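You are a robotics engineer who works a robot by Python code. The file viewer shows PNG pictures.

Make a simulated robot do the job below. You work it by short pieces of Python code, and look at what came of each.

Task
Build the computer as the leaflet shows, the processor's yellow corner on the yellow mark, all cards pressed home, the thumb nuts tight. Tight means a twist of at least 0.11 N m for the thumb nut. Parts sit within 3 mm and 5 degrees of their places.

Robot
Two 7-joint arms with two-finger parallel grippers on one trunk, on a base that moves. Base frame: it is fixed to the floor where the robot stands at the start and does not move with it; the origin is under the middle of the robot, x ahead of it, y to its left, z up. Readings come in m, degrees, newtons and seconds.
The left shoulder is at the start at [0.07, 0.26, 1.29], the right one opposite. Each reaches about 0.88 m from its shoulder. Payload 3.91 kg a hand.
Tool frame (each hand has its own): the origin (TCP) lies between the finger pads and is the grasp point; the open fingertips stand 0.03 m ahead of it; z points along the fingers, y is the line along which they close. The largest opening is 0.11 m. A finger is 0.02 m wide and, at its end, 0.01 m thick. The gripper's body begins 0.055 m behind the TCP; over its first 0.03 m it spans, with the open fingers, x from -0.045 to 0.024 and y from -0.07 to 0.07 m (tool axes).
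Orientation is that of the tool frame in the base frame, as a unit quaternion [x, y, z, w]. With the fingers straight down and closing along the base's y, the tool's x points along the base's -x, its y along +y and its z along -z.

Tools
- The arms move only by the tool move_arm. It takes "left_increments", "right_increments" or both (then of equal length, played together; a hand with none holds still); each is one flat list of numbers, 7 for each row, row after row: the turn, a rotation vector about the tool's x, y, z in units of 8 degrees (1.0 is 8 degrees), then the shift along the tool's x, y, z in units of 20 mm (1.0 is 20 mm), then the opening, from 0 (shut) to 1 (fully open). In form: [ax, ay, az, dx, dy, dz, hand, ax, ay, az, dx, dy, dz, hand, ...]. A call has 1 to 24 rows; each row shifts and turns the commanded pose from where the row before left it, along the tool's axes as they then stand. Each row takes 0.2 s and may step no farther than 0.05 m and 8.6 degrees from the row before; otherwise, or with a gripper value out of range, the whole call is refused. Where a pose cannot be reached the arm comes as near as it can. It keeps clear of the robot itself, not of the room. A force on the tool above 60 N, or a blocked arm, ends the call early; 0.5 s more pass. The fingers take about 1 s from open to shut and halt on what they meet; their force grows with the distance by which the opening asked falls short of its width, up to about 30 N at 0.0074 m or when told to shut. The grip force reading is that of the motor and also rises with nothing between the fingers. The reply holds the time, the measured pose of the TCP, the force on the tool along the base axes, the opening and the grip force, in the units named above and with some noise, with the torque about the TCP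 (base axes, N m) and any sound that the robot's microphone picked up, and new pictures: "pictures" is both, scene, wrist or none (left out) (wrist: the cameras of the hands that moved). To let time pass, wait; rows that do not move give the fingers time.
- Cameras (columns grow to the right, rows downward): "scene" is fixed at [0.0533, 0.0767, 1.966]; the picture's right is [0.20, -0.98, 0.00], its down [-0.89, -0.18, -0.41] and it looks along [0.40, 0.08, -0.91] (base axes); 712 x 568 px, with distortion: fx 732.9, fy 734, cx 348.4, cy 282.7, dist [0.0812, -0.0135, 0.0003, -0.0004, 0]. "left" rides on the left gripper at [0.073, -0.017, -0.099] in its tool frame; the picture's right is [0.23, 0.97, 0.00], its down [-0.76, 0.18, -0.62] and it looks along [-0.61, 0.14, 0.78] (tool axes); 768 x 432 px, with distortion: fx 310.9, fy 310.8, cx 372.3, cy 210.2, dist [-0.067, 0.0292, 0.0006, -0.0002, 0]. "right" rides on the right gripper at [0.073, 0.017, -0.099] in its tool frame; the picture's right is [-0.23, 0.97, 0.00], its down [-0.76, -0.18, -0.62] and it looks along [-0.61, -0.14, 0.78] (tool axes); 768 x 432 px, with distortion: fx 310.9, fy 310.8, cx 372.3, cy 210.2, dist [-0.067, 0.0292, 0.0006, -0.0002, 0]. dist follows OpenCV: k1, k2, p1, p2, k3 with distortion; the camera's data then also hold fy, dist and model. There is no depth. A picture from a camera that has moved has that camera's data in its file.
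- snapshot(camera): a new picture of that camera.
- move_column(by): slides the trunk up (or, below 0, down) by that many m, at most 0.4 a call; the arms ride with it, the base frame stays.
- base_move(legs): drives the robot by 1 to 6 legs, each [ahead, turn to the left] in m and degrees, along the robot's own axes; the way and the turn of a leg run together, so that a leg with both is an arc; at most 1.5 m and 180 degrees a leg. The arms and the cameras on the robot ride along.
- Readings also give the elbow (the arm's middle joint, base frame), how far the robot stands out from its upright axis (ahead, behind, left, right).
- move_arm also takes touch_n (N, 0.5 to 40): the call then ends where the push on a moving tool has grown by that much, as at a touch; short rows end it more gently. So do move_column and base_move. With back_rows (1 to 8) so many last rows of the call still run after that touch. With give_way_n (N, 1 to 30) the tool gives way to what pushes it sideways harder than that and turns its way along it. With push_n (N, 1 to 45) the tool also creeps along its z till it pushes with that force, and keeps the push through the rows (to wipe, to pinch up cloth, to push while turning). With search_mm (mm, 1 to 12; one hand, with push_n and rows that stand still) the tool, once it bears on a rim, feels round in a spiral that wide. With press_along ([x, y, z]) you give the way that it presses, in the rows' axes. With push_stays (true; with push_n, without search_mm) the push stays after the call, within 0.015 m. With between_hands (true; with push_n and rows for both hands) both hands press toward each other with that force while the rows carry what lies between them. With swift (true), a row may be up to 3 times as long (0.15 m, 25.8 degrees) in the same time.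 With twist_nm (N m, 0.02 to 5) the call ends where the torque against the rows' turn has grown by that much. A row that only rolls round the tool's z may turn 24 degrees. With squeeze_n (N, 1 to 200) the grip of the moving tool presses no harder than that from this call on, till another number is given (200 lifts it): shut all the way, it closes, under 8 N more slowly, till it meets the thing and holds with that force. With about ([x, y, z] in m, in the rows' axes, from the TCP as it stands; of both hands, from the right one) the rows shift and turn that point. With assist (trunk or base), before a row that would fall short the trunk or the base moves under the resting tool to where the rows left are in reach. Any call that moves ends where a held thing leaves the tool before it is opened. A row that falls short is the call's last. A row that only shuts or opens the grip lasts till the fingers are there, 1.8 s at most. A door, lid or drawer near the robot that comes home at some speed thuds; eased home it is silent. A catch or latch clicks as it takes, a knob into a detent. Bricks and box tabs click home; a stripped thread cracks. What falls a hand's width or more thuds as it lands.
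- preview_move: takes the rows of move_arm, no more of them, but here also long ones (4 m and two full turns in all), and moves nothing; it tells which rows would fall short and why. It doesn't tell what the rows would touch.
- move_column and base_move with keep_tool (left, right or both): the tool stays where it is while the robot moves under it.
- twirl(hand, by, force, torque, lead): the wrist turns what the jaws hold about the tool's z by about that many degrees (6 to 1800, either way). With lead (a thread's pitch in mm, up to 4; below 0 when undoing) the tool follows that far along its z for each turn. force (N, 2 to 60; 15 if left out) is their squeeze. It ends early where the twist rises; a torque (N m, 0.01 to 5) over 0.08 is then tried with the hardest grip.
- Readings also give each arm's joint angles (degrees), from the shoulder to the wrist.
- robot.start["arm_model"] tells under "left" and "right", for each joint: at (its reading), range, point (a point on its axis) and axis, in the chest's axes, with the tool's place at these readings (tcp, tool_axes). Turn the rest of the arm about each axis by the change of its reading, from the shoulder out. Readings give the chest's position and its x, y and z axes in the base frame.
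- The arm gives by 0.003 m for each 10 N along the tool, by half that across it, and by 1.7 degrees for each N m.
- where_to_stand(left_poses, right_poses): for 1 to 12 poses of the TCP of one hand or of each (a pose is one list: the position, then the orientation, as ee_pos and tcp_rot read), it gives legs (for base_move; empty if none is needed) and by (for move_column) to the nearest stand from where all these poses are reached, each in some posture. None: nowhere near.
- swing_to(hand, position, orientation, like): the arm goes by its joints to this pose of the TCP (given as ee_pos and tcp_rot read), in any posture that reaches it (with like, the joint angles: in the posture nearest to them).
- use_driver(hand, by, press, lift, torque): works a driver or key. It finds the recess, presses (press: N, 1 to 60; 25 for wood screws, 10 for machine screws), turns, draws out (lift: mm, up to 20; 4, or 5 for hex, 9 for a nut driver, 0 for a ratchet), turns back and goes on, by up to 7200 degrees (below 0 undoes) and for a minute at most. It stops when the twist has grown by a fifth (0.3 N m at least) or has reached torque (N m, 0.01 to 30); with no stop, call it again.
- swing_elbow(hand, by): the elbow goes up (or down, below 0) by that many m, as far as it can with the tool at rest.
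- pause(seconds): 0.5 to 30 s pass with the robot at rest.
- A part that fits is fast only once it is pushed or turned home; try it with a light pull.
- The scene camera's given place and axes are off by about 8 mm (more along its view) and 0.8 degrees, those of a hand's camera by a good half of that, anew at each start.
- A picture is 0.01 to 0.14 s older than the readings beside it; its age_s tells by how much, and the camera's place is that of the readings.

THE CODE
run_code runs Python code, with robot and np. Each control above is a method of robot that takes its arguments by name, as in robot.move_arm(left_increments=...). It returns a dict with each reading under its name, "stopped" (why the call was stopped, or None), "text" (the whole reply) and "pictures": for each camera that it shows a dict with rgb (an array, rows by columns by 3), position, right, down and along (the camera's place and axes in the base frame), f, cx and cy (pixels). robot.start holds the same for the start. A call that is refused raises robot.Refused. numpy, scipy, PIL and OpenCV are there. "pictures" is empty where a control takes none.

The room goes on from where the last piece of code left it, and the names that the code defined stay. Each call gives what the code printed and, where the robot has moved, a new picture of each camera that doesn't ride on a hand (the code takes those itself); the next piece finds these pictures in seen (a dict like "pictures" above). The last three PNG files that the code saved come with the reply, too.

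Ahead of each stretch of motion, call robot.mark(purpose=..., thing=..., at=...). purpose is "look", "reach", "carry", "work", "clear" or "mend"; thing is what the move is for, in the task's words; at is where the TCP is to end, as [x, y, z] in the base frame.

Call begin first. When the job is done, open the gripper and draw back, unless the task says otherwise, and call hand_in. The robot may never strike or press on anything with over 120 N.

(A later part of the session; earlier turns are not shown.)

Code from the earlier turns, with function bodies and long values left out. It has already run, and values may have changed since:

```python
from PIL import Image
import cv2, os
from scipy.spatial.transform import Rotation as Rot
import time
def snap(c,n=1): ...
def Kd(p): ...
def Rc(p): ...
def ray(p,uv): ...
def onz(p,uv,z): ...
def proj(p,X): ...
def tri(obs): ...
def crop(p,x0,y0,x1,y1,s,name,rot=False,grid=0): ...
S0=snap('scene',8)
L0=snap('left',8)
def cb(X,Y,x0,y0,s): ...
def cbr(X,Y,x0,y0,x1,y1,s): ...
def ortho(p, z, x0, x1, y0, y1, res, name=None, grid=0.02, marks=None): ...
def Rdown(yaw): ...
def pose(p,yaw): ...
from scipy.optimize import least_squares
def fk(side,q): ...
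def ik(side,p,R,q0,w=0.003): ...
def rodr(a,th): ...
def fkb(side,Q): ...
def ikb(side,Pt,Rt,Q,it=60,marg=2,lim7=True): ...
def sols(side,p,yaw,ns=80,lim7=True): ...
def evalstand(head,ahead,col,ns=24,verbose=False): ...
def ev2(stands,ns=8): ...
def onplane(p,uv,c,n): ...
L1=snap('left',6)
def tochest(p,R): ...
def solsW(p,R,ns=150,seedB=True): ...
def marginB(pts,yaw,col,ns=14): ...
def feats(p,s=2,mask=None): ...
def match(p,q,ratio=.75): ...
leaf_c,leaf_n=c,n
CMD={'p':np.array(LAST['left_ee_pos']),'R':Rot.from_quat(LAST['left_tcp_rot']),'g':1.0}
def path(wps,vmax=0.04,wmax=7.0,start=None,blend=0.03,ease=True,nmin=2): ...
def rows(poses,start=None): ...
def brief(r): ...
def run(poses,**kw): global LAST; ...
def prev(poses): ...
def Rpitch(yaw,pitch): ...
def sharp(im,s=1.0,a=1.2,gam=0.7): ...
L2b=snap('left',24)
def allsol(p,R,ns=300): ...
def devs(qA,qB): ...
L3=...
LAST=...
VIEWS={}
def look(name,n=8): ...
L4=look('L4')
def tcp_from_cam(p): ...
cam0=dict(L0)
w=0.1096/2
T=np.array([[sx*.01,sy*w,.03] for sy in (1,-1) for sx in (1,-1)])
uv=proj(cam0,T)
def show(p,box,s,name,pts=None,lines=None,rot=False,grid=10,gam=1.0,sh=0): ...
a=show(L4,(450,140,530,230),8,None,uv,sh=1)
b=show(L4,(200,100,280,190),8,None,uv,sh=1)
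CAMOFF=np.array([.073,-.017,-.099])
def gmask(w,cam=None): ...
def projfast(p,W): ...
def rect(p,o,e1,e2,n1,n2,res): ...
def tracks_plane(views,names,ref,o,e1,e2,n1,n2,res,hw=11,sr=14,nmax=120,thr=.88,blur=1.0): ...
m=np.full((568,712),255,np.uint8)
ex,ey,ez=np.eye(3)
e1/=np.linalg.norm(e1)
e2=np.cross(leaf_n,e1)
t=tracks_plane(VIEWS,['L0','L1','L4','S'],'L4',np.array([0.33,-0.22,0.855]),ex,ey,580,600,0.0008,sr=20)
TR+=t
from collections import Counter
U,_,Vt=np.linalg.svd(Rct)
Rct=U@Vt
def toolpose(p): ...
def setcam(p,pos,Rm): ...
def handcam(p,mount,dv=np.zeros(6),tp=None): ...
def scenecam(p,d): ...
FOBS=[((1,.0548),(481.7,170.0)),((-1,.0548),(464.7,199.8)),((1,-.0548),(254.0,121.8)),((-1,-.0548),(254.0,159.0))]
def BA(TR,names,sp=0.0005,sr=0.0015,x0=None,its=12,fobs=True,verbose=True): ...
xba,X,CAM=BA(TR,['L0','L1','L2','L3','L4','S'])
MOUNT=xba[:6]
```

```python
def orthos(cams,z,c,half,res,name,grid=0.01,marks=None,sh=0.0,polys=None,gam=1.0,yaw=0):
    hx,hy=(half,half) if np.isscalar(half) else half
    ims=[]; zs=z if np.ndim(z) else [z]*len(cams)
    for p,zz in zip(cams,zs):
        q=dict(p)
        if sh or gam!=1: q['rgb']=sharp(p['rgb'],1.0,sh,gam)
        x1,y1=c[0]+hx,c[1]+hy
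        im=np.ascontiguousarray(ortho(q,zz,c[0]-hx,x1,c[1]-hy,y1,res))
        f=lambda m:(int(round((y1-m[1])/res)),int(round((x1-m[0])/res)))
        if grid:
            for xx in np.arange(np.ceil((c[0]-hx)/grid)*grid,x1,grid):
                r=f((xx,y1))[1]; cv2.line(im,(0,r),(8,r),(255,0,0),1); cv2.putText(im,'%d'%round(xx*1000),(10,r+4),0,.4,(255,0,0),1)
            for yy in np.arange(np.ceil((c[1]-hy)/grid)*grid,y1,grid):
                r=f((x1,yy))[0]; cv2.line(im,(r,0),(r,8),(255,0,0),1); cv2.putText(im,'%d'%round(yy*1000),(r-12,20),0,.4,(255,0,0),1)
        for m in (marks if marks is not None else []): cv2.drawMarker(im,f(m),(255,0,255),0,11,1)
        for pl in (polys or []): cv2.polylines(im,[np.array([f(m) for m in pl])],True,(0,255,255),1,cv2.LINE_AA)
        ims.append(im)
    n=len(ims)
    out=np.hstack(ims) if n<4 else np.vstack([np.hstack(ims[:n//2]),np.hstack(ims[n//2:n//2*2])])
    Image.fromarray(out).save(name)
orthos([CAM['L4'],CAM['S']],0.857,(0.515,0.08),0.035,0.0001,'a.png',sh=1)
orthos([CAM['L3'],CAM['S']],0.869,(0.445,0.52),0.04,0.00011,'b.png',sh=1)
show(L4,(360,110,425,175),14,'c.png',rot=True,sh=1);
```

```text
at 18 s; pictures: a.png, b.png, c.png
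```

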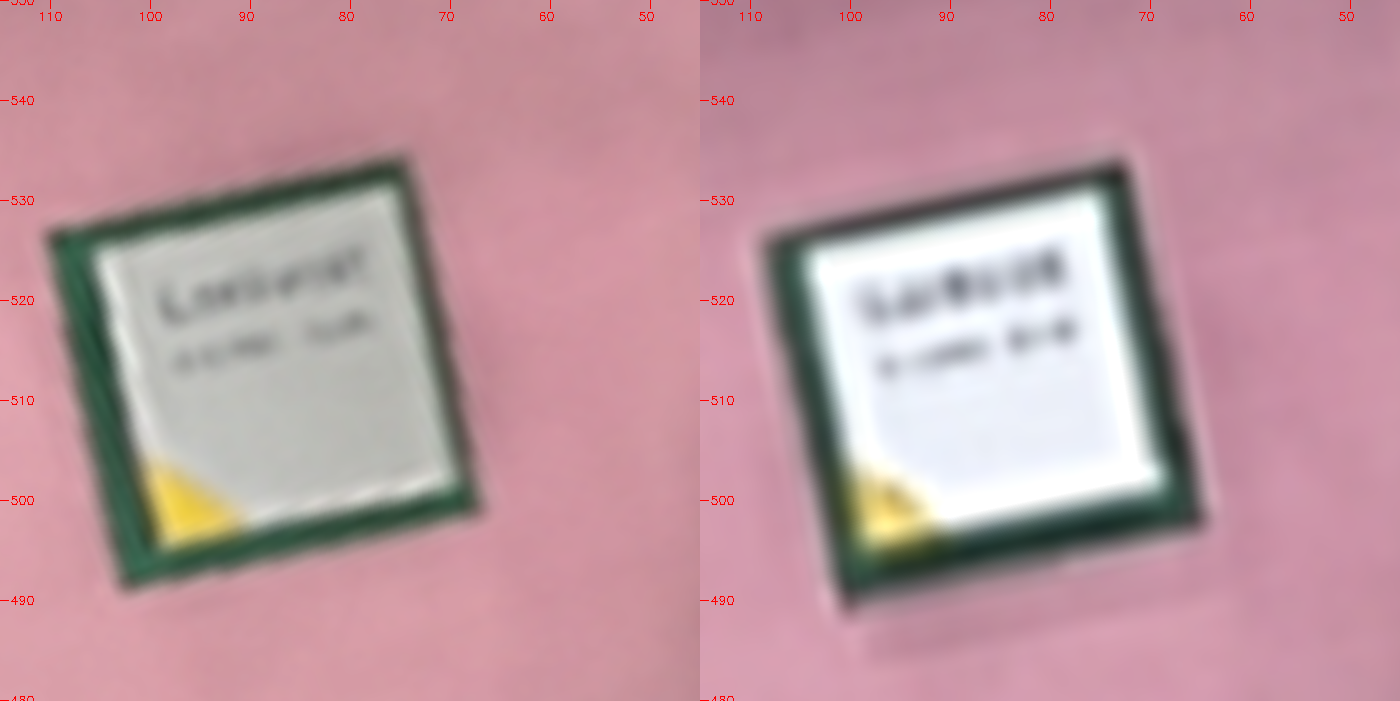

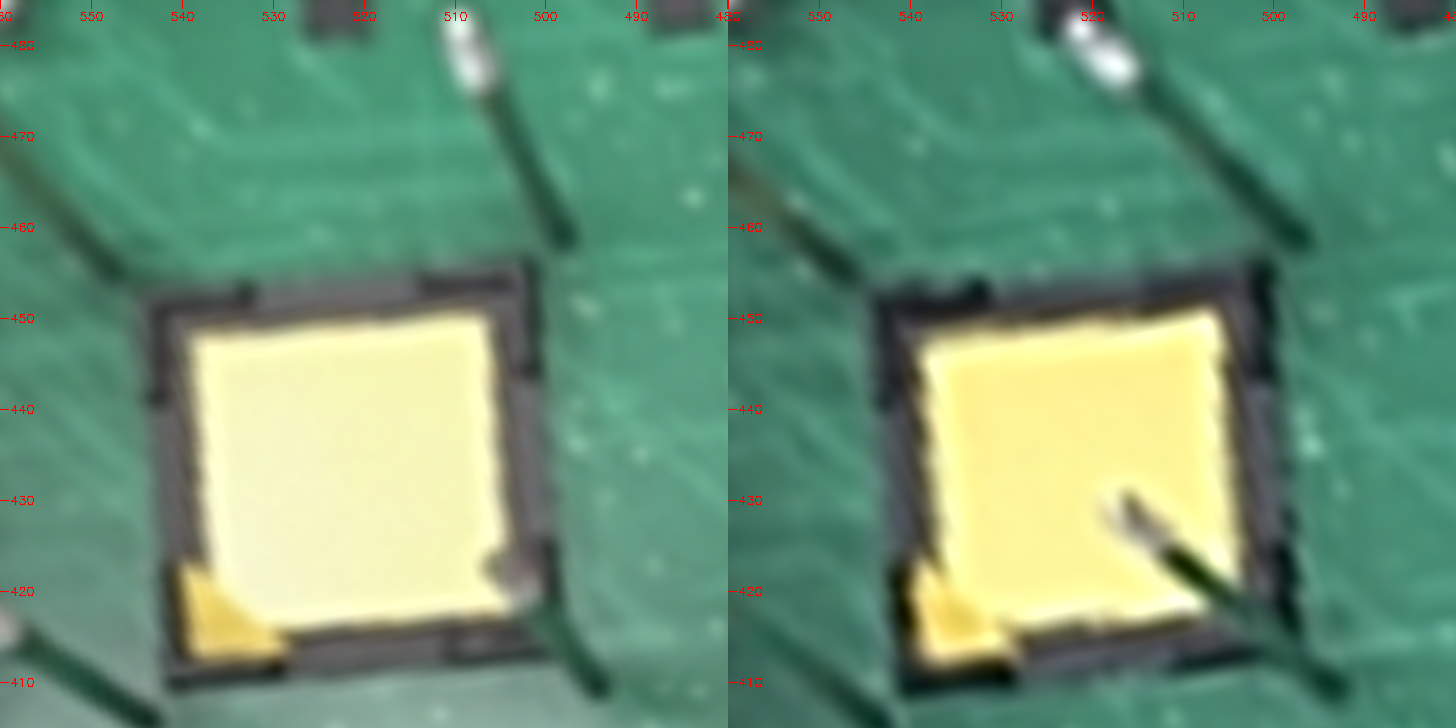

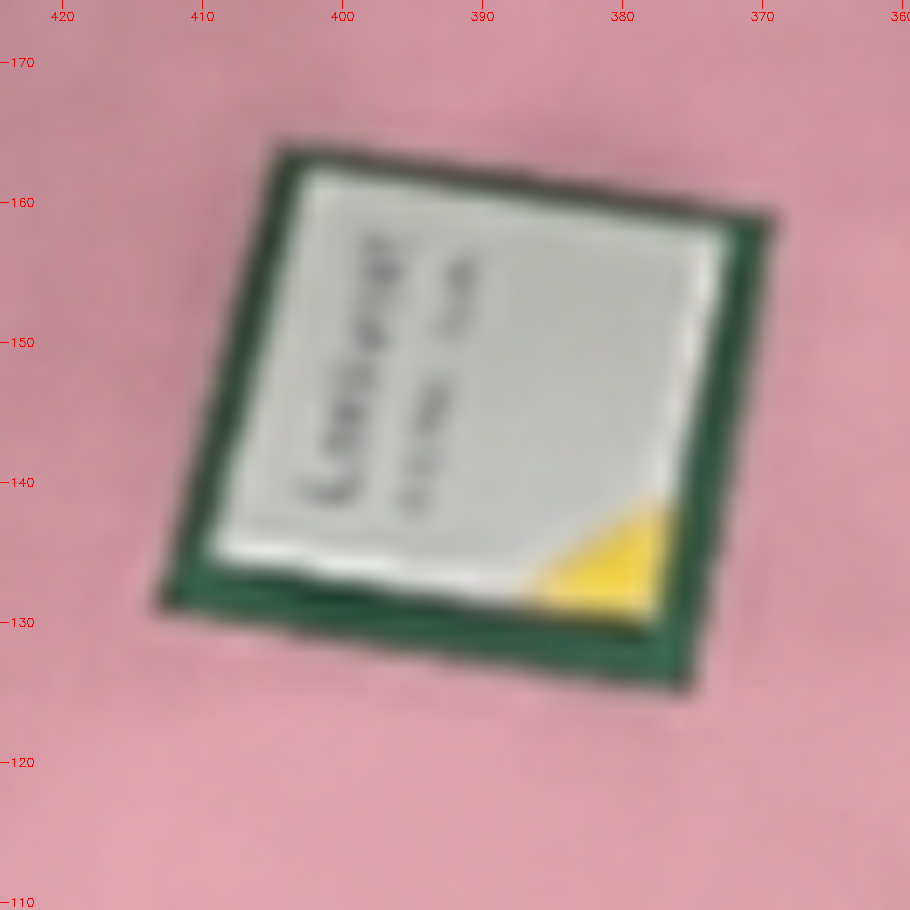

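```python
from scipy.ndimage import map_coordinates
def Rz(d): return Rot.from_euler('z',d,degrees=True)
def rectsegs(c,yaw,a,b,z=None,sides='FLNR',trim=.12):
    """rectangle a (along x) by b (along y). F=far(+x) L=left(+y) N=near R=right"""
    c=np.array([c[0],c[1],c[2] if z is None else z]); R=Rz(yaw); P=lambda x,y:c+R.apply([x*a/2,y*b/2,0]); t=1-2*trim
    d={'F':(P(1,-t),P(1,t)),'L':(P(t,1),P(-t,1)),'N':(P(-1,t),P(-1,-t)),'R':(P(-t,-1),P(t,-1))}
    return [d[s] for s in sides]
def circsegs(c,r,a0=0,a1=360,n=12):
    an=np.radians(np.linspace(a0,a1,n+1)); r=r/np.cos((an[1]-an[0])/2)**.66; P=np.array(c)+r*np.c_[np.cos(an),np.sin(an),0*an]; return list(zip(P[:-1],P[1:]))
def chan(p,ch):
    f=p['rgb'].astype(np.float32)
    if ch is None: return f
    return (f@np.array(ch,np.float32))[...,None]
def edgefit(model,x0,cams,sig,R=(3,2,1.5),verbose=True,ch=None,chunk=7,name=None,zoom=8,pad=14,rot=True):
    """model(x,k)-> list of (A,B) or (A,B,ch,sign)"""
    x=np.array(x0,float); x0=x.copy(); sig=np.array(sig,float); IM={}
    for Rr in R:
        obs=[]
        for k,p in enumerate(cams):
            for si,s in enumerate(model(x,k)):
                A,B=s[0],s[1]; c_=s[2] if len(s)>2 else ch; sg=s[3] if len(s)>3 else 0
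                key=(k,None if c_ is None else tuple(c_))
                if key not in IM: IM[key]=chan(p,c_)
                im=IM[key]
                e=projfast(p,np.array([A,B])); Lp=np.linalg.norm(e[1]-e[0])
                if e.min()<-500: continue
                nch=max(1,int(round(Lp/chunk)))
                for c in range(nch):
                    ts=(c+np.linspace(.07,.93,7))/nch; uv=projfast(p,A+ts[:,None]*(B-A)); d=uv[-1]-uv[0]; d/=np.linalg.norm(d); nrm=np.array([-d[1],d[0]])
                    if uv.min()<2 or uv[:,0].max()>im.shape[1]-3 or uv[:,1].max()>im.shape[0]-3: continue
                    if 'occ' in p and p['occ'][uv[:,1].round().astype(int),uv[:,0].round().astype(int)].min()==0: continue
                    o=np.arange(-Rr-1,Rr+1.01,.125); G=uv[:,None,:]+o[None,:,None]*nrm
                    xa,ya=max(int(G[...,0].min())-4,0),max(int(G[...,1].min())-4,0); sub=im[ya:int(G[...,1].max())+6,xa:int(G[...,0].max())+6]
                    pr=np.stack([map_coordinates(sub[...,j],[G[...,1]-ya,G[...,0]-xa],order=3,mode='nearest').mean(0) for j in range(im.shape[2])],-1)
                    gr=pr[8:]-pr[:-8]; oo=o[4:-4]; gm=np.linalg.norm(gr,axis=1) if not sg else np.maximum(sg*gr[:,0],0)
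                    pk=[i for i in range(1,len(gm)-1) if gm[i]>=gm[i-1] and gm[i]>gm[i+1] and gm[i]>3]
                    if not pk: continue
                    i=max(pk,key=lambda i:gm[i]*np.exp(-.5*(oo[i]/Rr)**2)); off=oo[i]+.125*.5*(gm[i-1]-gm[i+1])/(gm[i-1]-2*gm[i]+gm[i+1])
                    obs.append((k,si,ts[3],uv[3]+off*nrm,nrm,min(1,Lp/nch/chunk)**.5))
        def res(x,raw=False):
            M=[model(x,k) for k in range(len(cams))]; r=np.zeros(len(obs))
            for k,p in enumerate(cams):
                ii=[i for i,o in enumerate(obs) if o[0]==k]
                if not ii: continue
                uv=projfast(p,np.array([M[k][obs[i][1]][0]*(1-obs[i][2])+obs[i][2]*M[k][obs[i][1]][1] for i in ii]))
                r[ii]=[(u-obs[i][3])@obs[i][4] for u,i in zip(uv,ii)]
            if raw: return r
            r=r/.25*np.array([o[5] for o in obs]); return np.r_[np.sign(r)*np.sqrt(2*np.log1p(r*r/2)),(x-x0)/sig]
        s=least_squares(res,x,x_scale=sig,max_nfev=25); x=s.x
    r=res(x,True); sd=np.sqrt(np.diag(np.linalg.inv(s.jac.T@s.jac)))
    if verbose: print('fit',np.round(x,5),'sd',sd.round(5),'n',len(obs),'med px %.2f'%np.median(np.abs(r)))
    if name:
        ims=[]
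        for k,p in enumerate(cams):
            ls=[projfast(p,np.linspace(s[0],s[1],5)) for s in model(x,k)]; a=np.vstack(ls); lo=a.min(0)-pad; hi=a.max(0)+pad
            z_=zoom if np.isscalar(zoom) else zoom[k]
            ims.append(show(p,(lo[0],lo[1],hi[0],hi[1]),z_,None,lines=ls,rot=rot and p['cam']!='scene',grid=0,sh=.7))
        H=max(i.shape[0] for i in ims); Image.fromarray(np.hstack([np.pad(i,((0,H-i.shape[0]),(0,4),(0,0))) for i in ims])).save(name)
    return x
def m_lid(x,k): return rectsegs(x[:3],x[3],x[4],x[4],trim=.1)
xc=edgefit(m_lid,[.5135,.0865,.858,12.3,.030],[CAM['L4'],CAM['S']],[.003,.003,.003,3,.002],name='a.png',zoom=[10,16])
xs=edgefit(m_lid,[.4332,.5213,.869,4,.033],[CAM['L3'],CAM['L1'],CAM['S']],[.003,.003,.003,3,.002],name='b.png',zoom=[8,8,10])
```

```text
fit [ 0.5135  0.087   0.856  12.1161  0.0306] sd [0.0002 0.0002 0.0005 0.5983 0.0001] n 21 med px 0.07
fit [0.4335 0.5219 0.867  4.5833 0.0327] sd [0.0001 0.0001 0.0003 0.4664 0.0001] n 33 med px 0.08
at 18 s; pictures: a.png, b.png
```

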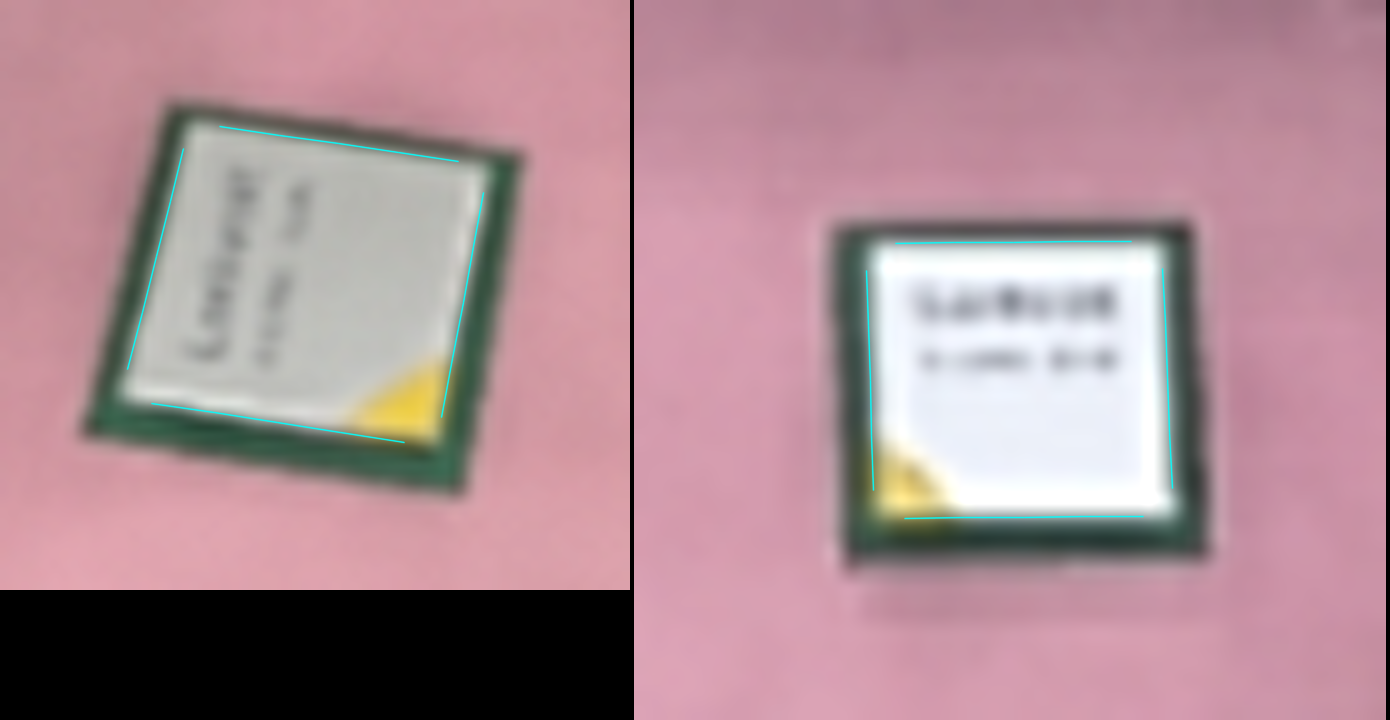

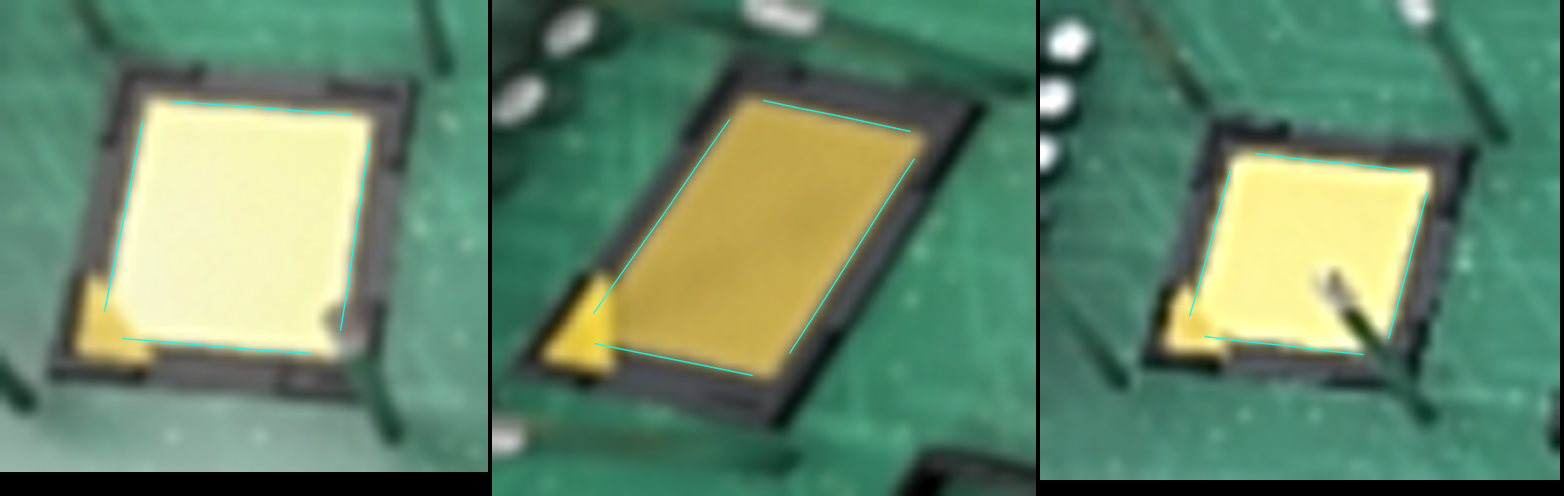

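```python
camT=handcam(cam0,MOUNT,tp=(np.zeros(3),Rot.identity())); camT['rgb']=L4['rgb']
g,_=rect(dict(camT,mask=np.full((432,768),255,np.uint8)),np.array([0.0097,-0.10,-0.06]),ey,ez,2000//2,1000//2,0.0002)
im=np.clip(g*1.5,0,255).astype(np.uint8); im=cv2.cvtColor(im,cv2.COLOR_GRAY2RGB)
for j in range(0,1000,50): cv2.putText(im,str(j//5-100),(j-8,20),0,.4,(255,0,0),1); cv2.line(im,(j,0),(j,8),(255,0,0))
for i in range(0,500,50): cv2.putText(im,str(i//5-60),(10,i+4),0,.4,(255,0,0),1); cv2.line(im,(0,i),(8,i),(255,0,0))
Image.fromarray(im).save('a.png')
orthos([CAM['L4'],CAM['L1'],CAM['S']],0.884,(0.59,0.11),(0.1,0.1),0.0004,'b.png',grid=.02,sh=1)
```

```text
at 18 s; pictures: a.png, b.png
```

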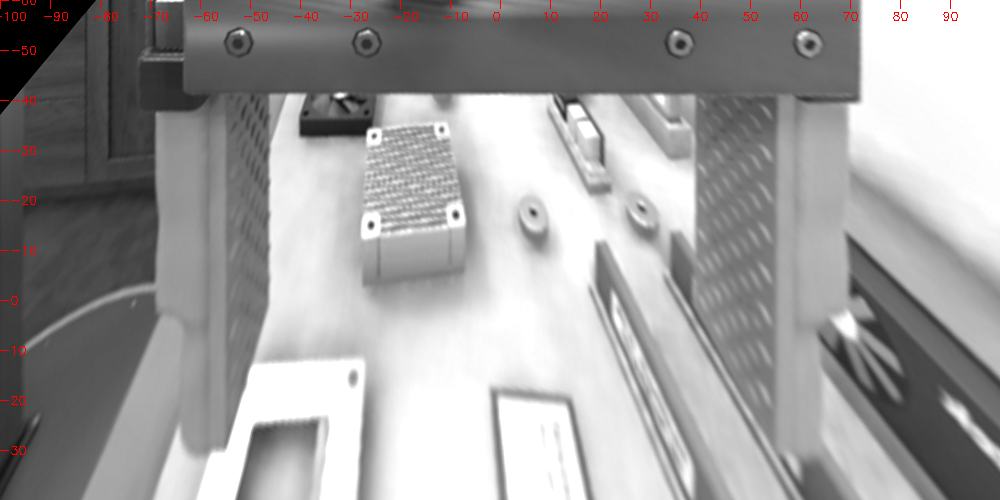

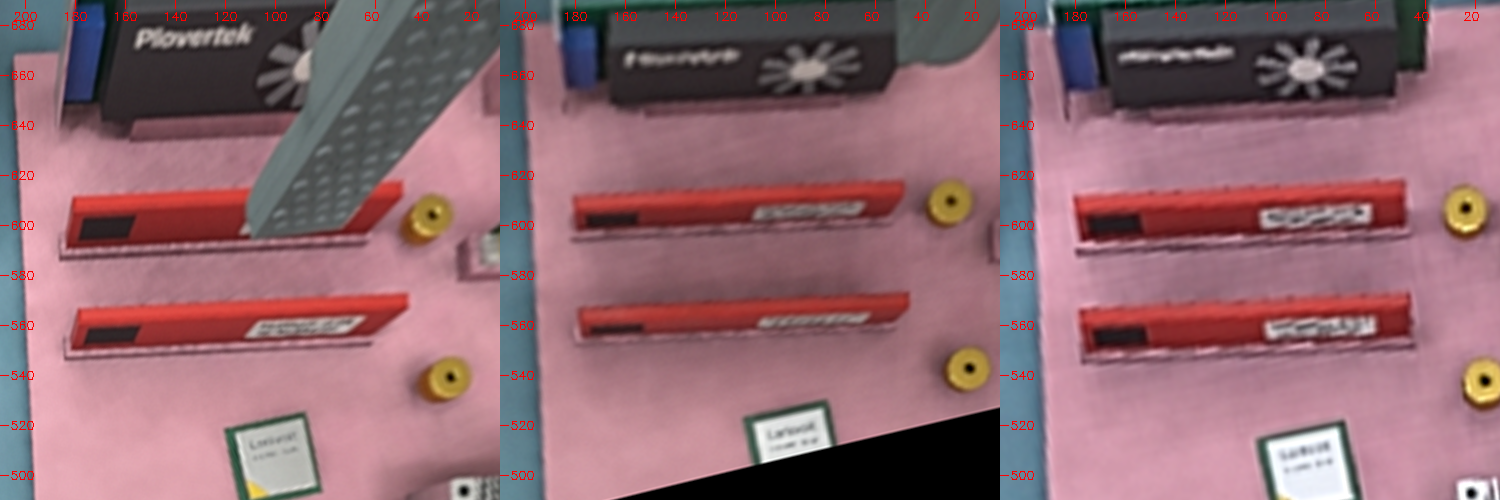

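```python
G=lambda w:w/0.11
def hc(p): # calibrated camera from the given pose
    return handcam(p,MOUNT)
def hcmd(p): # calibrated camera, placed by the commanded pose
    return handcam(p,MOUNT,tp=(p['cmd']['p'],p['cmd']['R']))
def camerr(p):
    t,Rt=toolpose(p); print('cam-derived tcp err mm',((t-p['cmd']['p'])*1000).round(2),'rot',(Rt*p['cmd']['R'].inv()).as_rotvec(degrees=True).round(2))
ps=path([((0.511,0.09,0.95),Rdown(-77.9),G(.052)),((0.5135,0.087,0.902),None,G(.05))],vmax=.03)
robot.mark(purpose='reach',thing='processor',at=[0.5135,0.087,0.881])
run(ps)
L5=look('L5'); camerr(L5)
xc2=edgefit(m_lid,xc,[hcmd(L5)],[.003,.003,.0001,3,.002],name='b.png',zoom=8)
xc3=edgefit(m_lid,xc,[hc(L5),CAM['L4'],CAM['S']],[.003,.003,.003,3,.002])
crop(L5,100,0,668,300,2.5,'a.png',rot=True)
```

```text
t 19.5 pos [0.515  0.0853 0.8988] err mm [ 1.5 -1.7 -3.2] rot err [-0.02  0.16 -0.01] F [0.4, -0.4, 0.1] T [-0.02, 0.03, 0.02] w 0.0511 gf 0.1
   q [88.4, 36.9, -117.0, 103.0, -63.1, -7.1, 75.9] chest z 1.2976 stopped: None
   | left joints allow a turn about the tool's z of: [250.0, -100.0]
cam-derived tcp err mm [ 1.31 -0.86 -2.14] rot [ 0.23  0.31 -0.07]
fit [ 0.5124  0.0867  0.856  17.1464  0.0309] sd [0.0013 0.0029 0.0001 0.4423 0.0019] n 6 med px 0.05
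fit [ 0.5134  0.0871  0.8562 12.1035  0.0307] sd [0.0001 0.0002 0.0005 0.5609 0.0001] n 26 med px 0.10
at 20 s; pictures: scene, b.png, a.png
```

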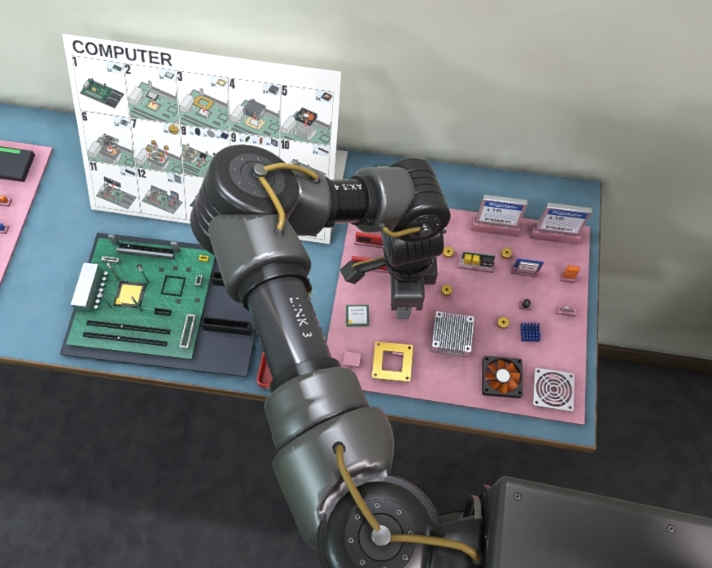

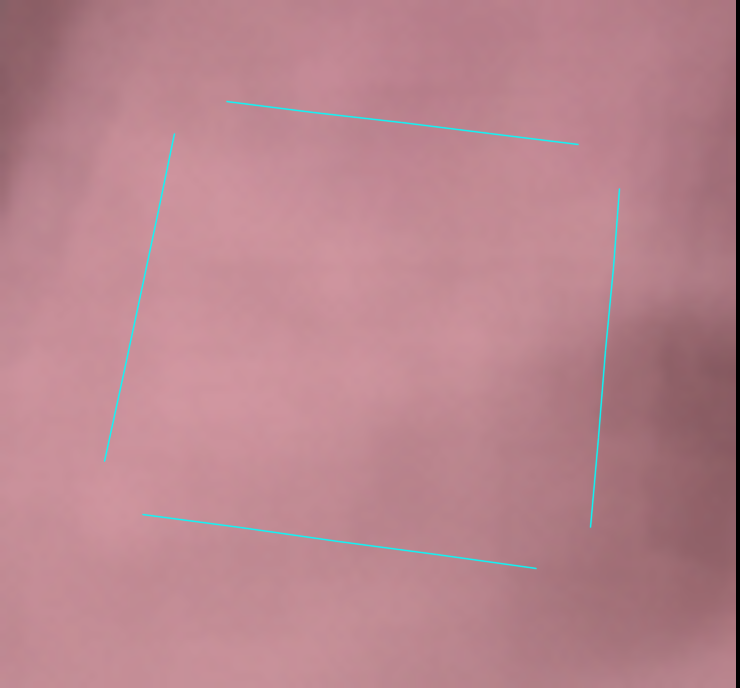

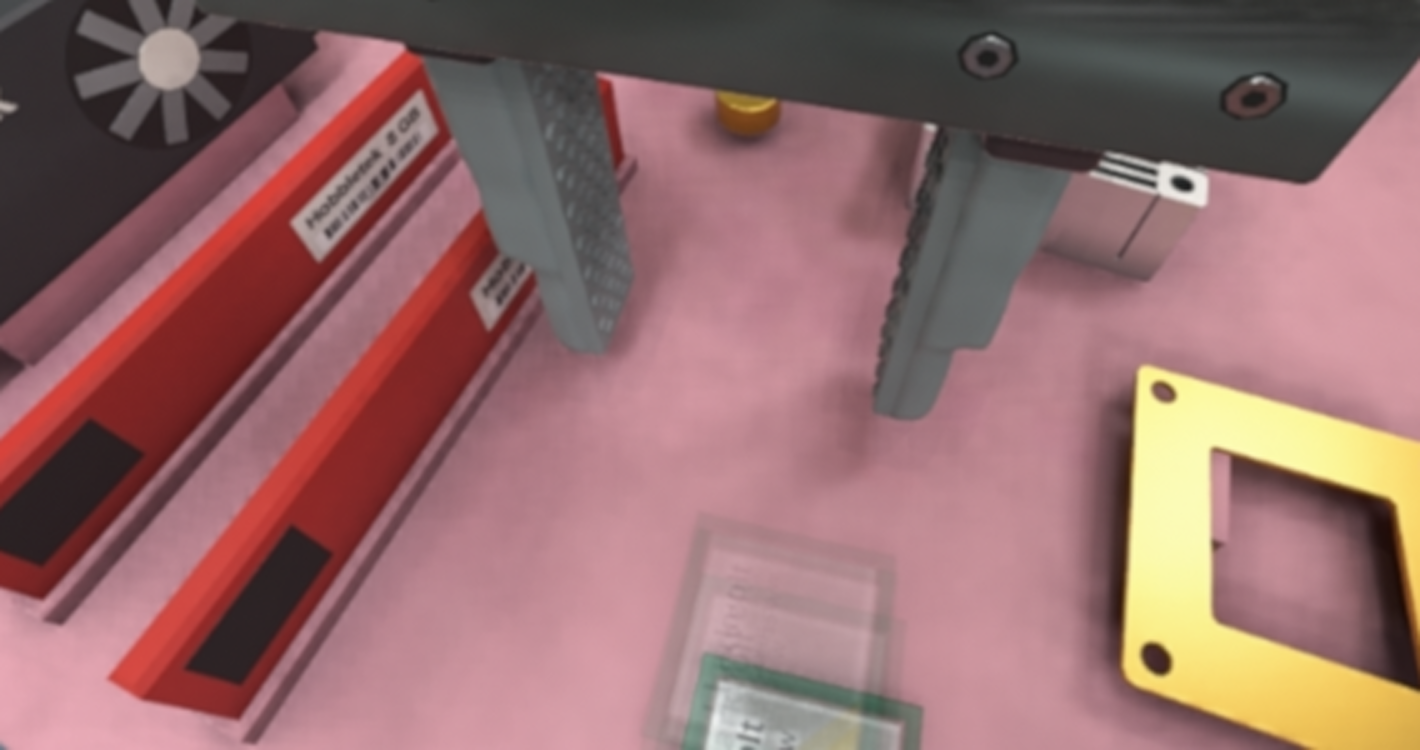

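```python
Sa=snap('scene',3); time.sleep(1.0); Sb=snap('scene',6); L6=look('L6')
def sc(p): return scenecam(p,xba[6:12])
print(np.abs(Sa['rgb'].astype(int)-Sb['rgb'])[295:335,340:380].max())
orthos([sc(Sa),sc(Sb),hc(L6)],0.856,(0.48,0.14),0.05,0.0002,'a.png',sh=1)
d=cv2.GaussianBlur(np.abs(S0['rgb'].astype(np.float32)-Sb['rgb']).max(2),(0,0),1)
Image.fromarray(np.clip(d*3,0,255).astype(np.uint8)).save('b.png')
```

```text
2
at 20 s; pictures: a.png, b.png
```

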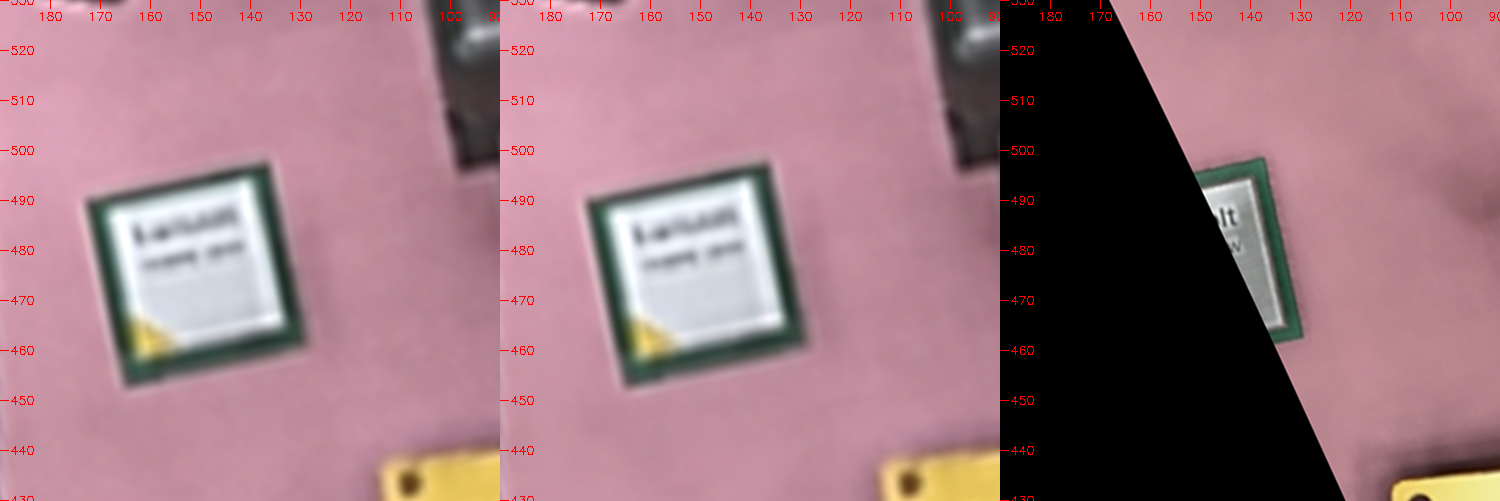

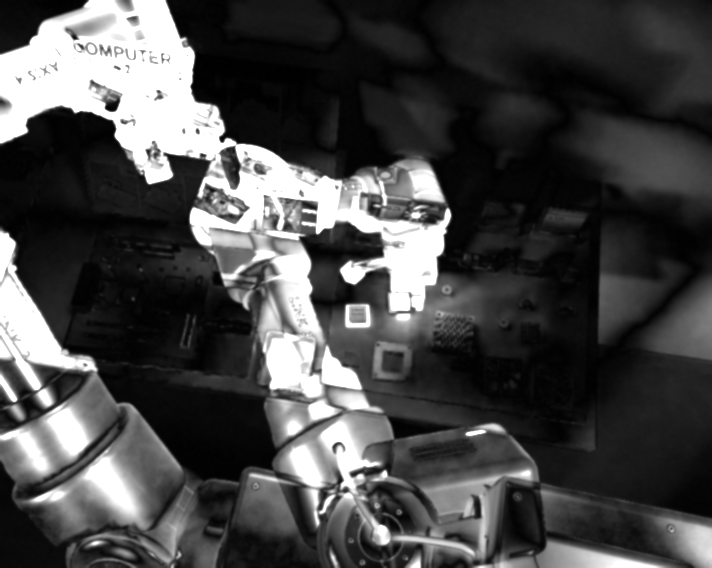

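```python
def sync(p=None,cam=None):
    if cam is not None: t,Rt=cam['tcp'],cam['Rt']
    else:
        t,Rt=toolpose(p); t=(t+np.array(LAST['left_ee_pos']))/2; Rt=Rot.concatenate([Rt,Rot.from_quat(LAST['left_tcp_rot'])]).mean()
    print('sync shift mm',((t-CMD['p'])*1000).round(2),(Rt*CMD['R'].inv()).as_rotvec(degrees=True).round(2))
    CMD.update(p=t.copy(),R=Rt)
    if p is not None: p['cmd']=dict(p=t.copy(),R=Rt,g=CMD['g'])
camerr(L6); sync(L6)
xc=edgefit(m_lid,[.476,.1505,.856,12.1,.0306],[sc(Sb)],[.003,.003,.0001,3,.0005])
robot.mark(purpose='reach',thing='processor',at=[xc[0],xc[1],0.881])
run(path([((xc[0],xc[1],0.897),Rdown(-77.9),G(.048))],vmax=.025))
L7=look('L7'); camerr(L7); sync(L7)
xc2=edgefit(m_lid,xc,[hcmd(L7)],[.003,.003,.0001,3,.002],name='b.png',zoom=8)
xc3=edgefit(m_lid,xc,[hcmd(L7),hcmd(L6),sc(Sb)],[.003,.003,.003,3,.002])
crop(L7,100,0,668,300,2.5,'a.png',rot=True)
```

```text
cam-derived tcp err mm [ 1.31 -0.86 -2.14] rot [ 0.23  0.31 -0.07]
sync shift mm [ 1.41 -1.28 -2.67] [ 0.1   0.23 -0.04]
fit [ 0.4765  0.1509  0.856  12.6746  0.0303] sd [0.0002 0.0002 0.0001 1.309  0.0003] n 8 med px 0.06
t 21.6 pos [0.473  0.1525 0.9002] err mm [-3.5  1.6  3.2] rot err [ 0.11 -0.23 -0.17] F [-0.3, -0.3, -1.3] T [0.0, 0.01, -0.01] w 0.0479 gf 0.1
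   q [89.8, 49.3, -118.1, 111.4, -63.4, -10.3, 71.0] chest z 1.2887 stopped: None
   | left joints allow a turn about the tool's z of: [240.0, -100.0]
cam-derived tcp err mm [-4.05  2.    1.73] rot [ 0.1  -0.26 -0.14]
sync shift mm [-3.76  1.8   2.46] [ 0.1  -0.25 -0.15]
fit [ 0.4759  0.151   0.856  12.4642  0.0307] sd [0.0001 0.0001 0.0001 0.2413 0.0001] n 25 med px 0.08
fit [ 0.4759  0.1511  0.8562 12.6434  0.0307] sd [0.0001 0.     0.0001 0.1722 0.0001] n 44 med px 0.08
at 22 s; pictures: scene, b.png, a.png
```

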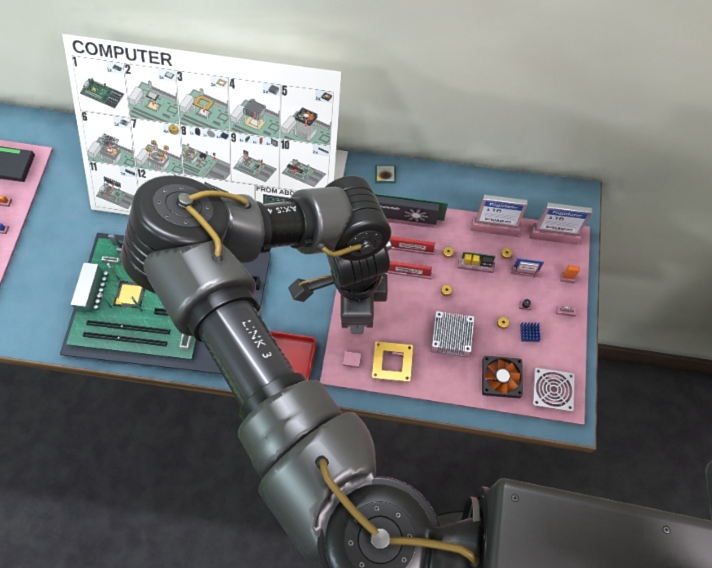

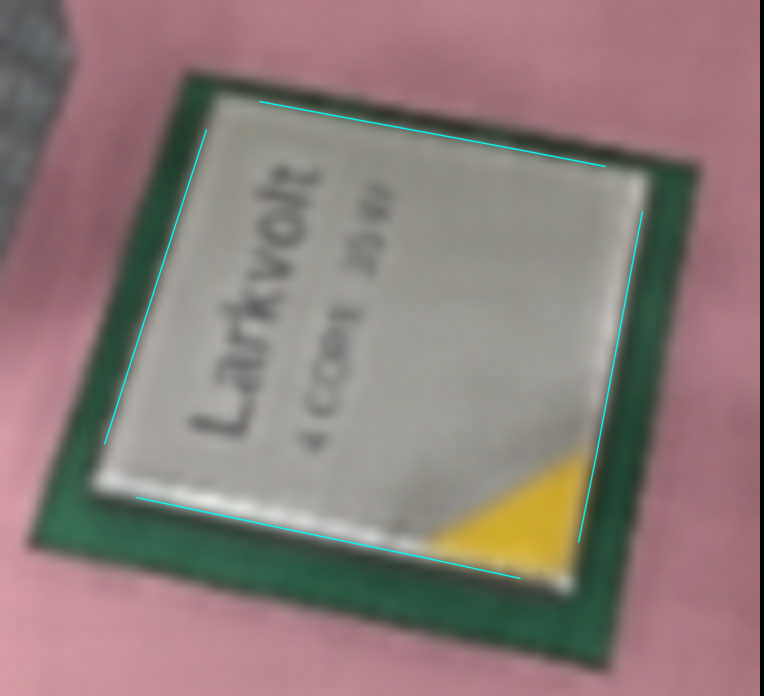

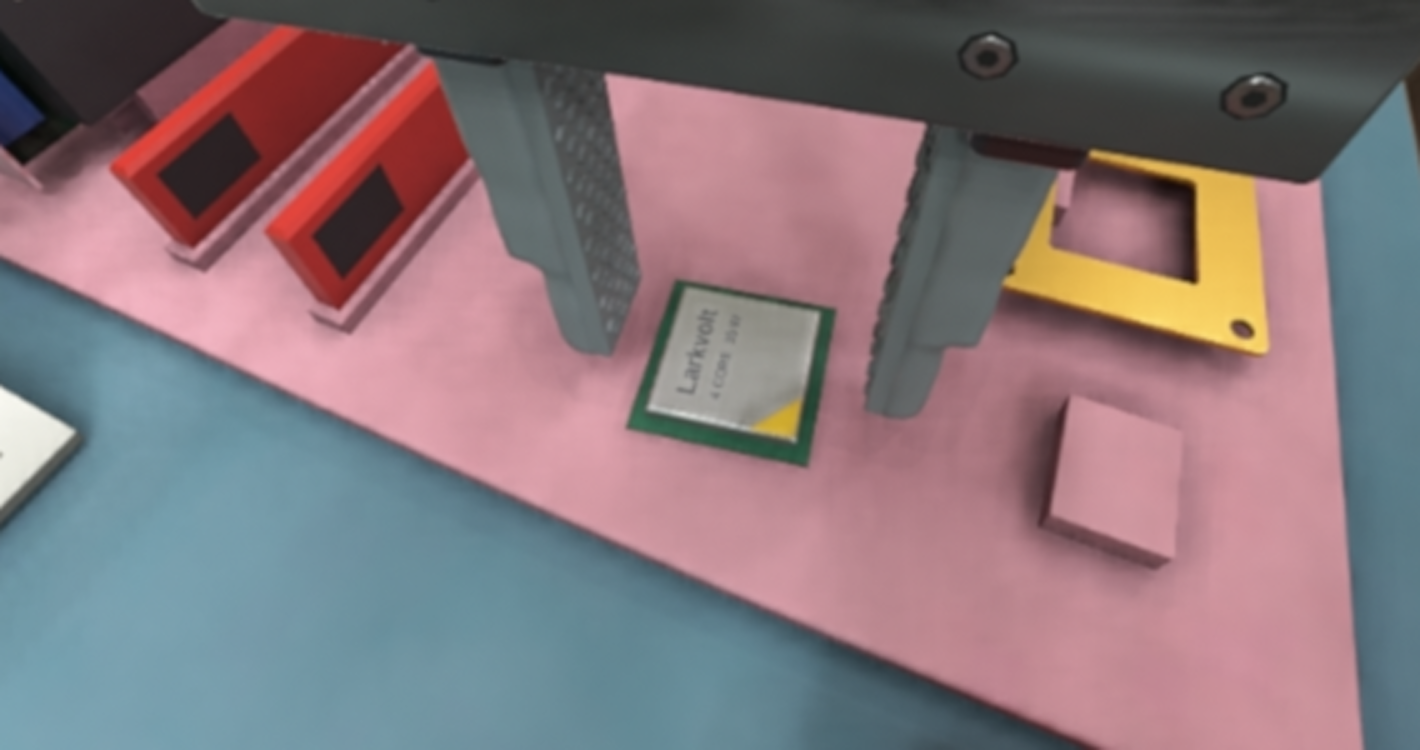

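```python
CMD['p']=CMD['p']-np.array([-2.35,0.5,-0.2])/1000
CMD['R']=Rot.from_rotvec([-.1,-.23,.04],degrees=True)*Rdown(-77.9)
print(CMD['p'])
cpu=np.array([0.4759,0.1511])
ps=path([((*cpu,0.886),Rdown(-77.5),G(.046))],vmax=.006)
ps+=[(np.array([*cpu,z]),Rdown(-77.5),G(.046)) for z in np.arange(0.885,0.8775,-0.001)]
run(ps,touch_n=2)
L8=look('L8'); camerr(L8)
xc2=edgefit(m_lid,xc3,[hc(L8)],[.003,.003,.0001,3,.002])
crop(L8,250,60,530,260,5,'a.png',rot=True)
```

```text
[0.4751 0.1522 0.8997]
t 23.1 pos [0.4765 0.1532 0.8869] err mm [0.6 2.1 8.9] rot err [0.05 0.25 0.  ] F [-0.1, 0.4, 0.6] T [-0.01, -0.01, -0.01] w 0.0463 gf 0.1
   q [87.9, 48.4, -118.1, 109.0, -62.3, -10.5, 70.2] chest z 1.2886 stopped: stopped in row 5 (left hand): the force on the tool changed by as much as was asked; the commanded pose now lies on the row's line, as far along as the tool got
   | left joints allow a turn about the tool's z of: [240.0, -100.0]
   | stopped in row 5 (left hand): the force on the tool changed by as much as was asked; the commanded pose now lies on the row's line, as far along as the tool got
cam-derived tcp err mm [-1.1   1.7   7.28] rot [0.14 0.27 0.06]
fit [ 0.4754  0.1522  0.8562 12.5303  0.0306] sd [0.0001 0.0001 0.0001 0.2165 0.0001] n 27 med px 0.06
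at 23 s; pictures: scene, a.png
```

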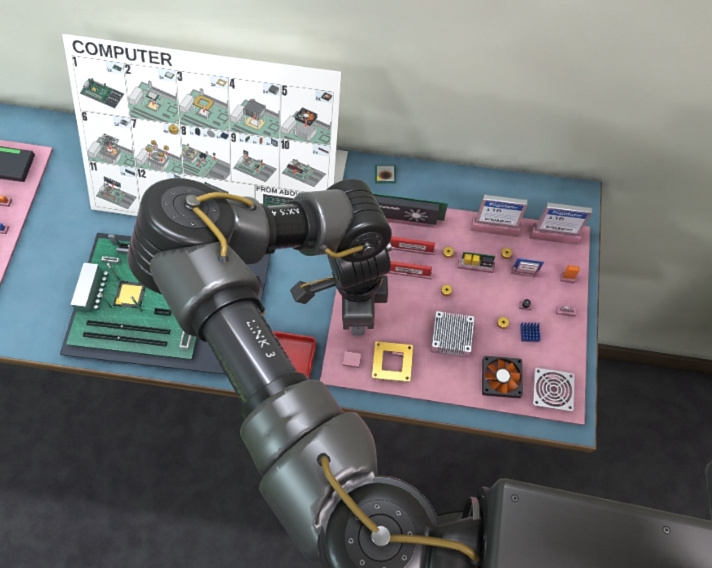

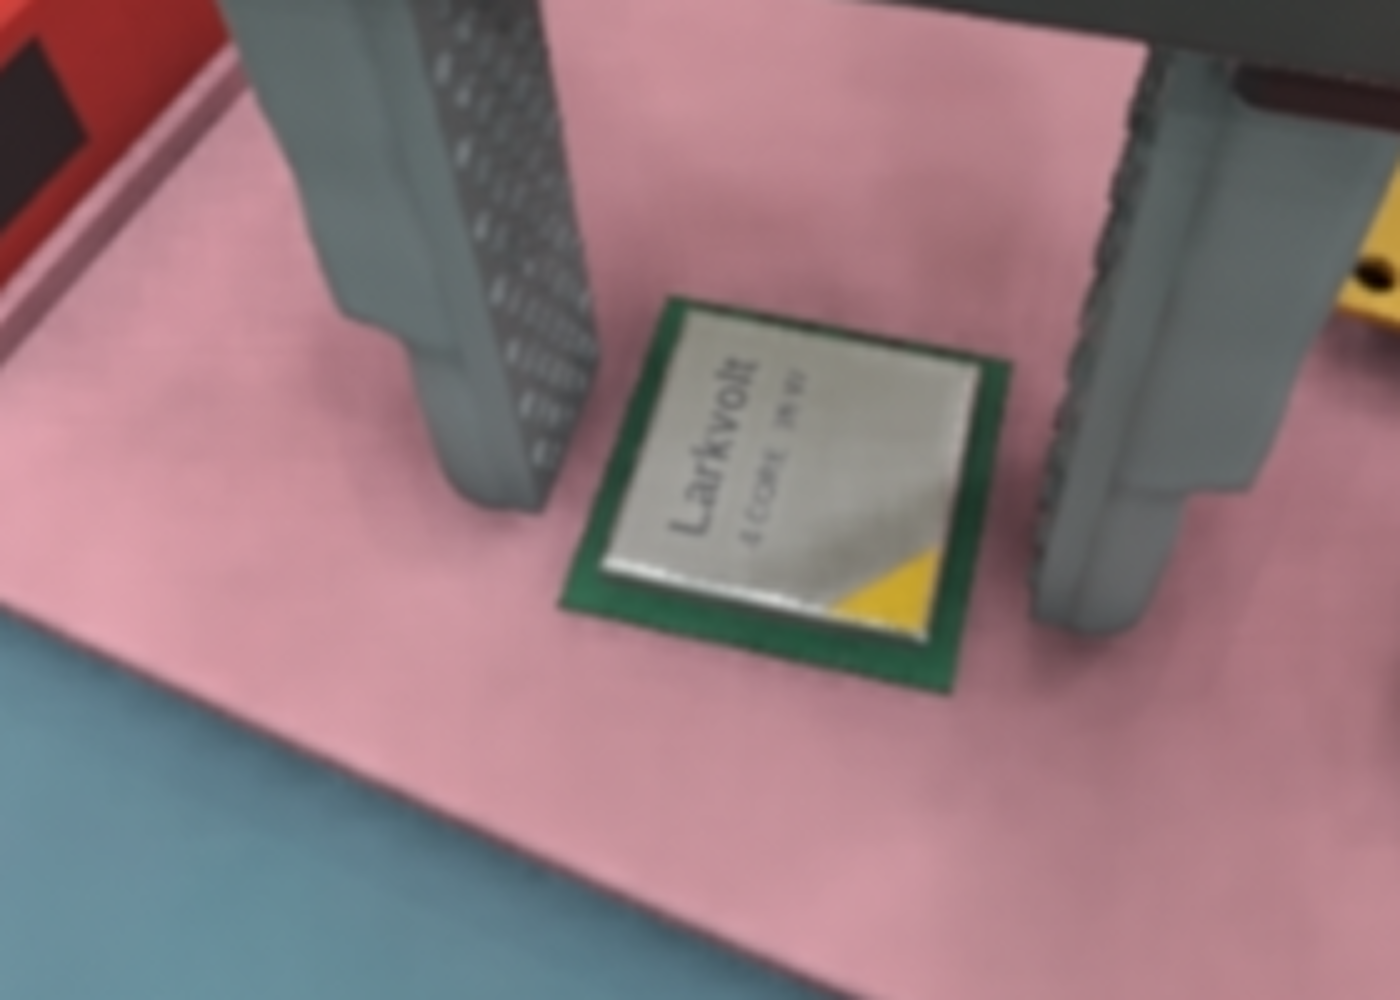

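```python
for k in ('L6','L7','L8'): VIEWS[k]['mask']=gmask(VIEWS[k]['meas']['left_gripper_width'],camT)
CV=dict(CAM); CV.update({k:hc(VIEWS[k]) for k in ('L6','L7','L8')})
t1=tracks_plane(CV,['L6','L7','L8'],'L8',np.array([0.35,0.0,0.853]),ex,ey,600,560,0.0004,sr=14,hw=14,nmax=200,blur=1.5)
t2=tracks_plane(CV,['L4','L6','L7','L8','S'],'L7',np.array([0.35,0.0,0.853]),ex,ey,400,370,0.0006,sr=10,hw=12,nmax=150,blur=1.5)
t2=[t for t in t2 if np.linalg.norm(t[0][:2]-cpu)>.035 and np.linalg.norm(t[0][:2]-xc[:2]*0-[.5135,.087])>.035]
print(len(t1),len(t2))
TR=[(x,t[1]) for x,t in zip(X,TR)]+t1+t2
xba,X,CAM=BA(TR,['L0','L1','L2','L3','L4','L6','L7','L8','S'],sp=.0007,x0=xba); MOUNT=xba[:6]
camT=handcam(cam0,MOUNT,tp=(np.zeros(3),Rot.identity()))
n0=len(TR)-len(t1)-len(t2); print(np.sort(X[n0:,2]).round(4))
for k in ('L6','L7','L8'): print(k,CAM[k]['tcp'],(CAM[k]['Rt']*Rdown(-77.5).inv()).as_rotvec(degrees=True))
def m_cpu(x,k): return rectsegs(x[:3],x[3],x[4],x[4],trim=.1)+rectsegs([x[0],x[1],x[2]-x[6]],x[3],x[5],x[5],sides='FRN',trim=.1)+rectsegs([x[0],x[1],x[2]-x[7]],x[3],x[5],x[5],sides='L',trim=.1)
xcpu=edgefit(m_cpu,[.4759,.1511,.8562,12.5,.0306,.036,.0025,.004],[CAM['L7'],CAM['L8'],CAM['L6']],[.003,.003,.003,3,.002,.001,.002,.002],name='a.png',zoom=6)
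```

```text
22 8
mount [ 2.18  0.33 -2.86 -0.25 -0.08 -0.16] +- [0.35 0.28 0.8  0.08 0.1  0.09]
scene [-4.98 -9.43  8.14  0.43  0.44  0.19] med 0.07
finger [0.0097 0.0296] [-0.7 -0.2  0.4  0.4  0.1 -0.1 -0.1 -0.1]
L0 [-0.08 -0.35  0.08 -0.04  0.05 -0.03] 214 med 0.08
L1 [-0.79  0.26  0.73  0.03  0.01  0.01] 230 med 0.07
L2 [-1.07  0.2  -0.72 -0.    0.01  0.  ] 143 med 0.05
L3 [ 1.39  0.07 -0.1   0.03 -0.06  0.03] 159 med 0.06
L4 [ 0.08  0.55 -0.13  0.03  0.01 -0.  ] 51 med 0.04
L6 [-0.38 -0.28 -0.86 -0.01 -0.02  0.01] 2 med 0.27
L7 [ 0.49  0.13  0.53 -0.   -0.01  0.03] 30 med 0.06
L8 [ 0.5  -0.56  0.15 -0.01  0.02 -0.03] 30 med 0.05
[0.8332 0.8536 0.8539 0.8545 0.8546 0.8547 0.8552 0.8552 0.8552 0.8557 0.8559 0.8566 0.8566 0.8568 0.8571 0.8576 0.8576 0.8577 0.8581 0.8581 0.8584 0.8588 0.8592 0.8603
 0.8611 0.8623 0.8624 0.8626 0.8626 0.8708]
L6 [0.5144 0.0859 0.899 ] [ 0.22    0.2839 -0.4629]
L7 [0.4729 0.153  0.8993] [ 0.0988 -0.2712 -0.5018]
L8 [0.4753 0.1522 0.8854] [0.1337 0.2885 0.0362]
fit [ 0.4761  0.1513  0.8563 12.4511  0.0306  0.0374  0.0026  0.0034] sd [0.     0.     0.0001 0.0914 0.     0.0001 0.0001 0.0001] n 140 med px 0.10
at 23 s; pictures: none, as the robot has not moved
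```

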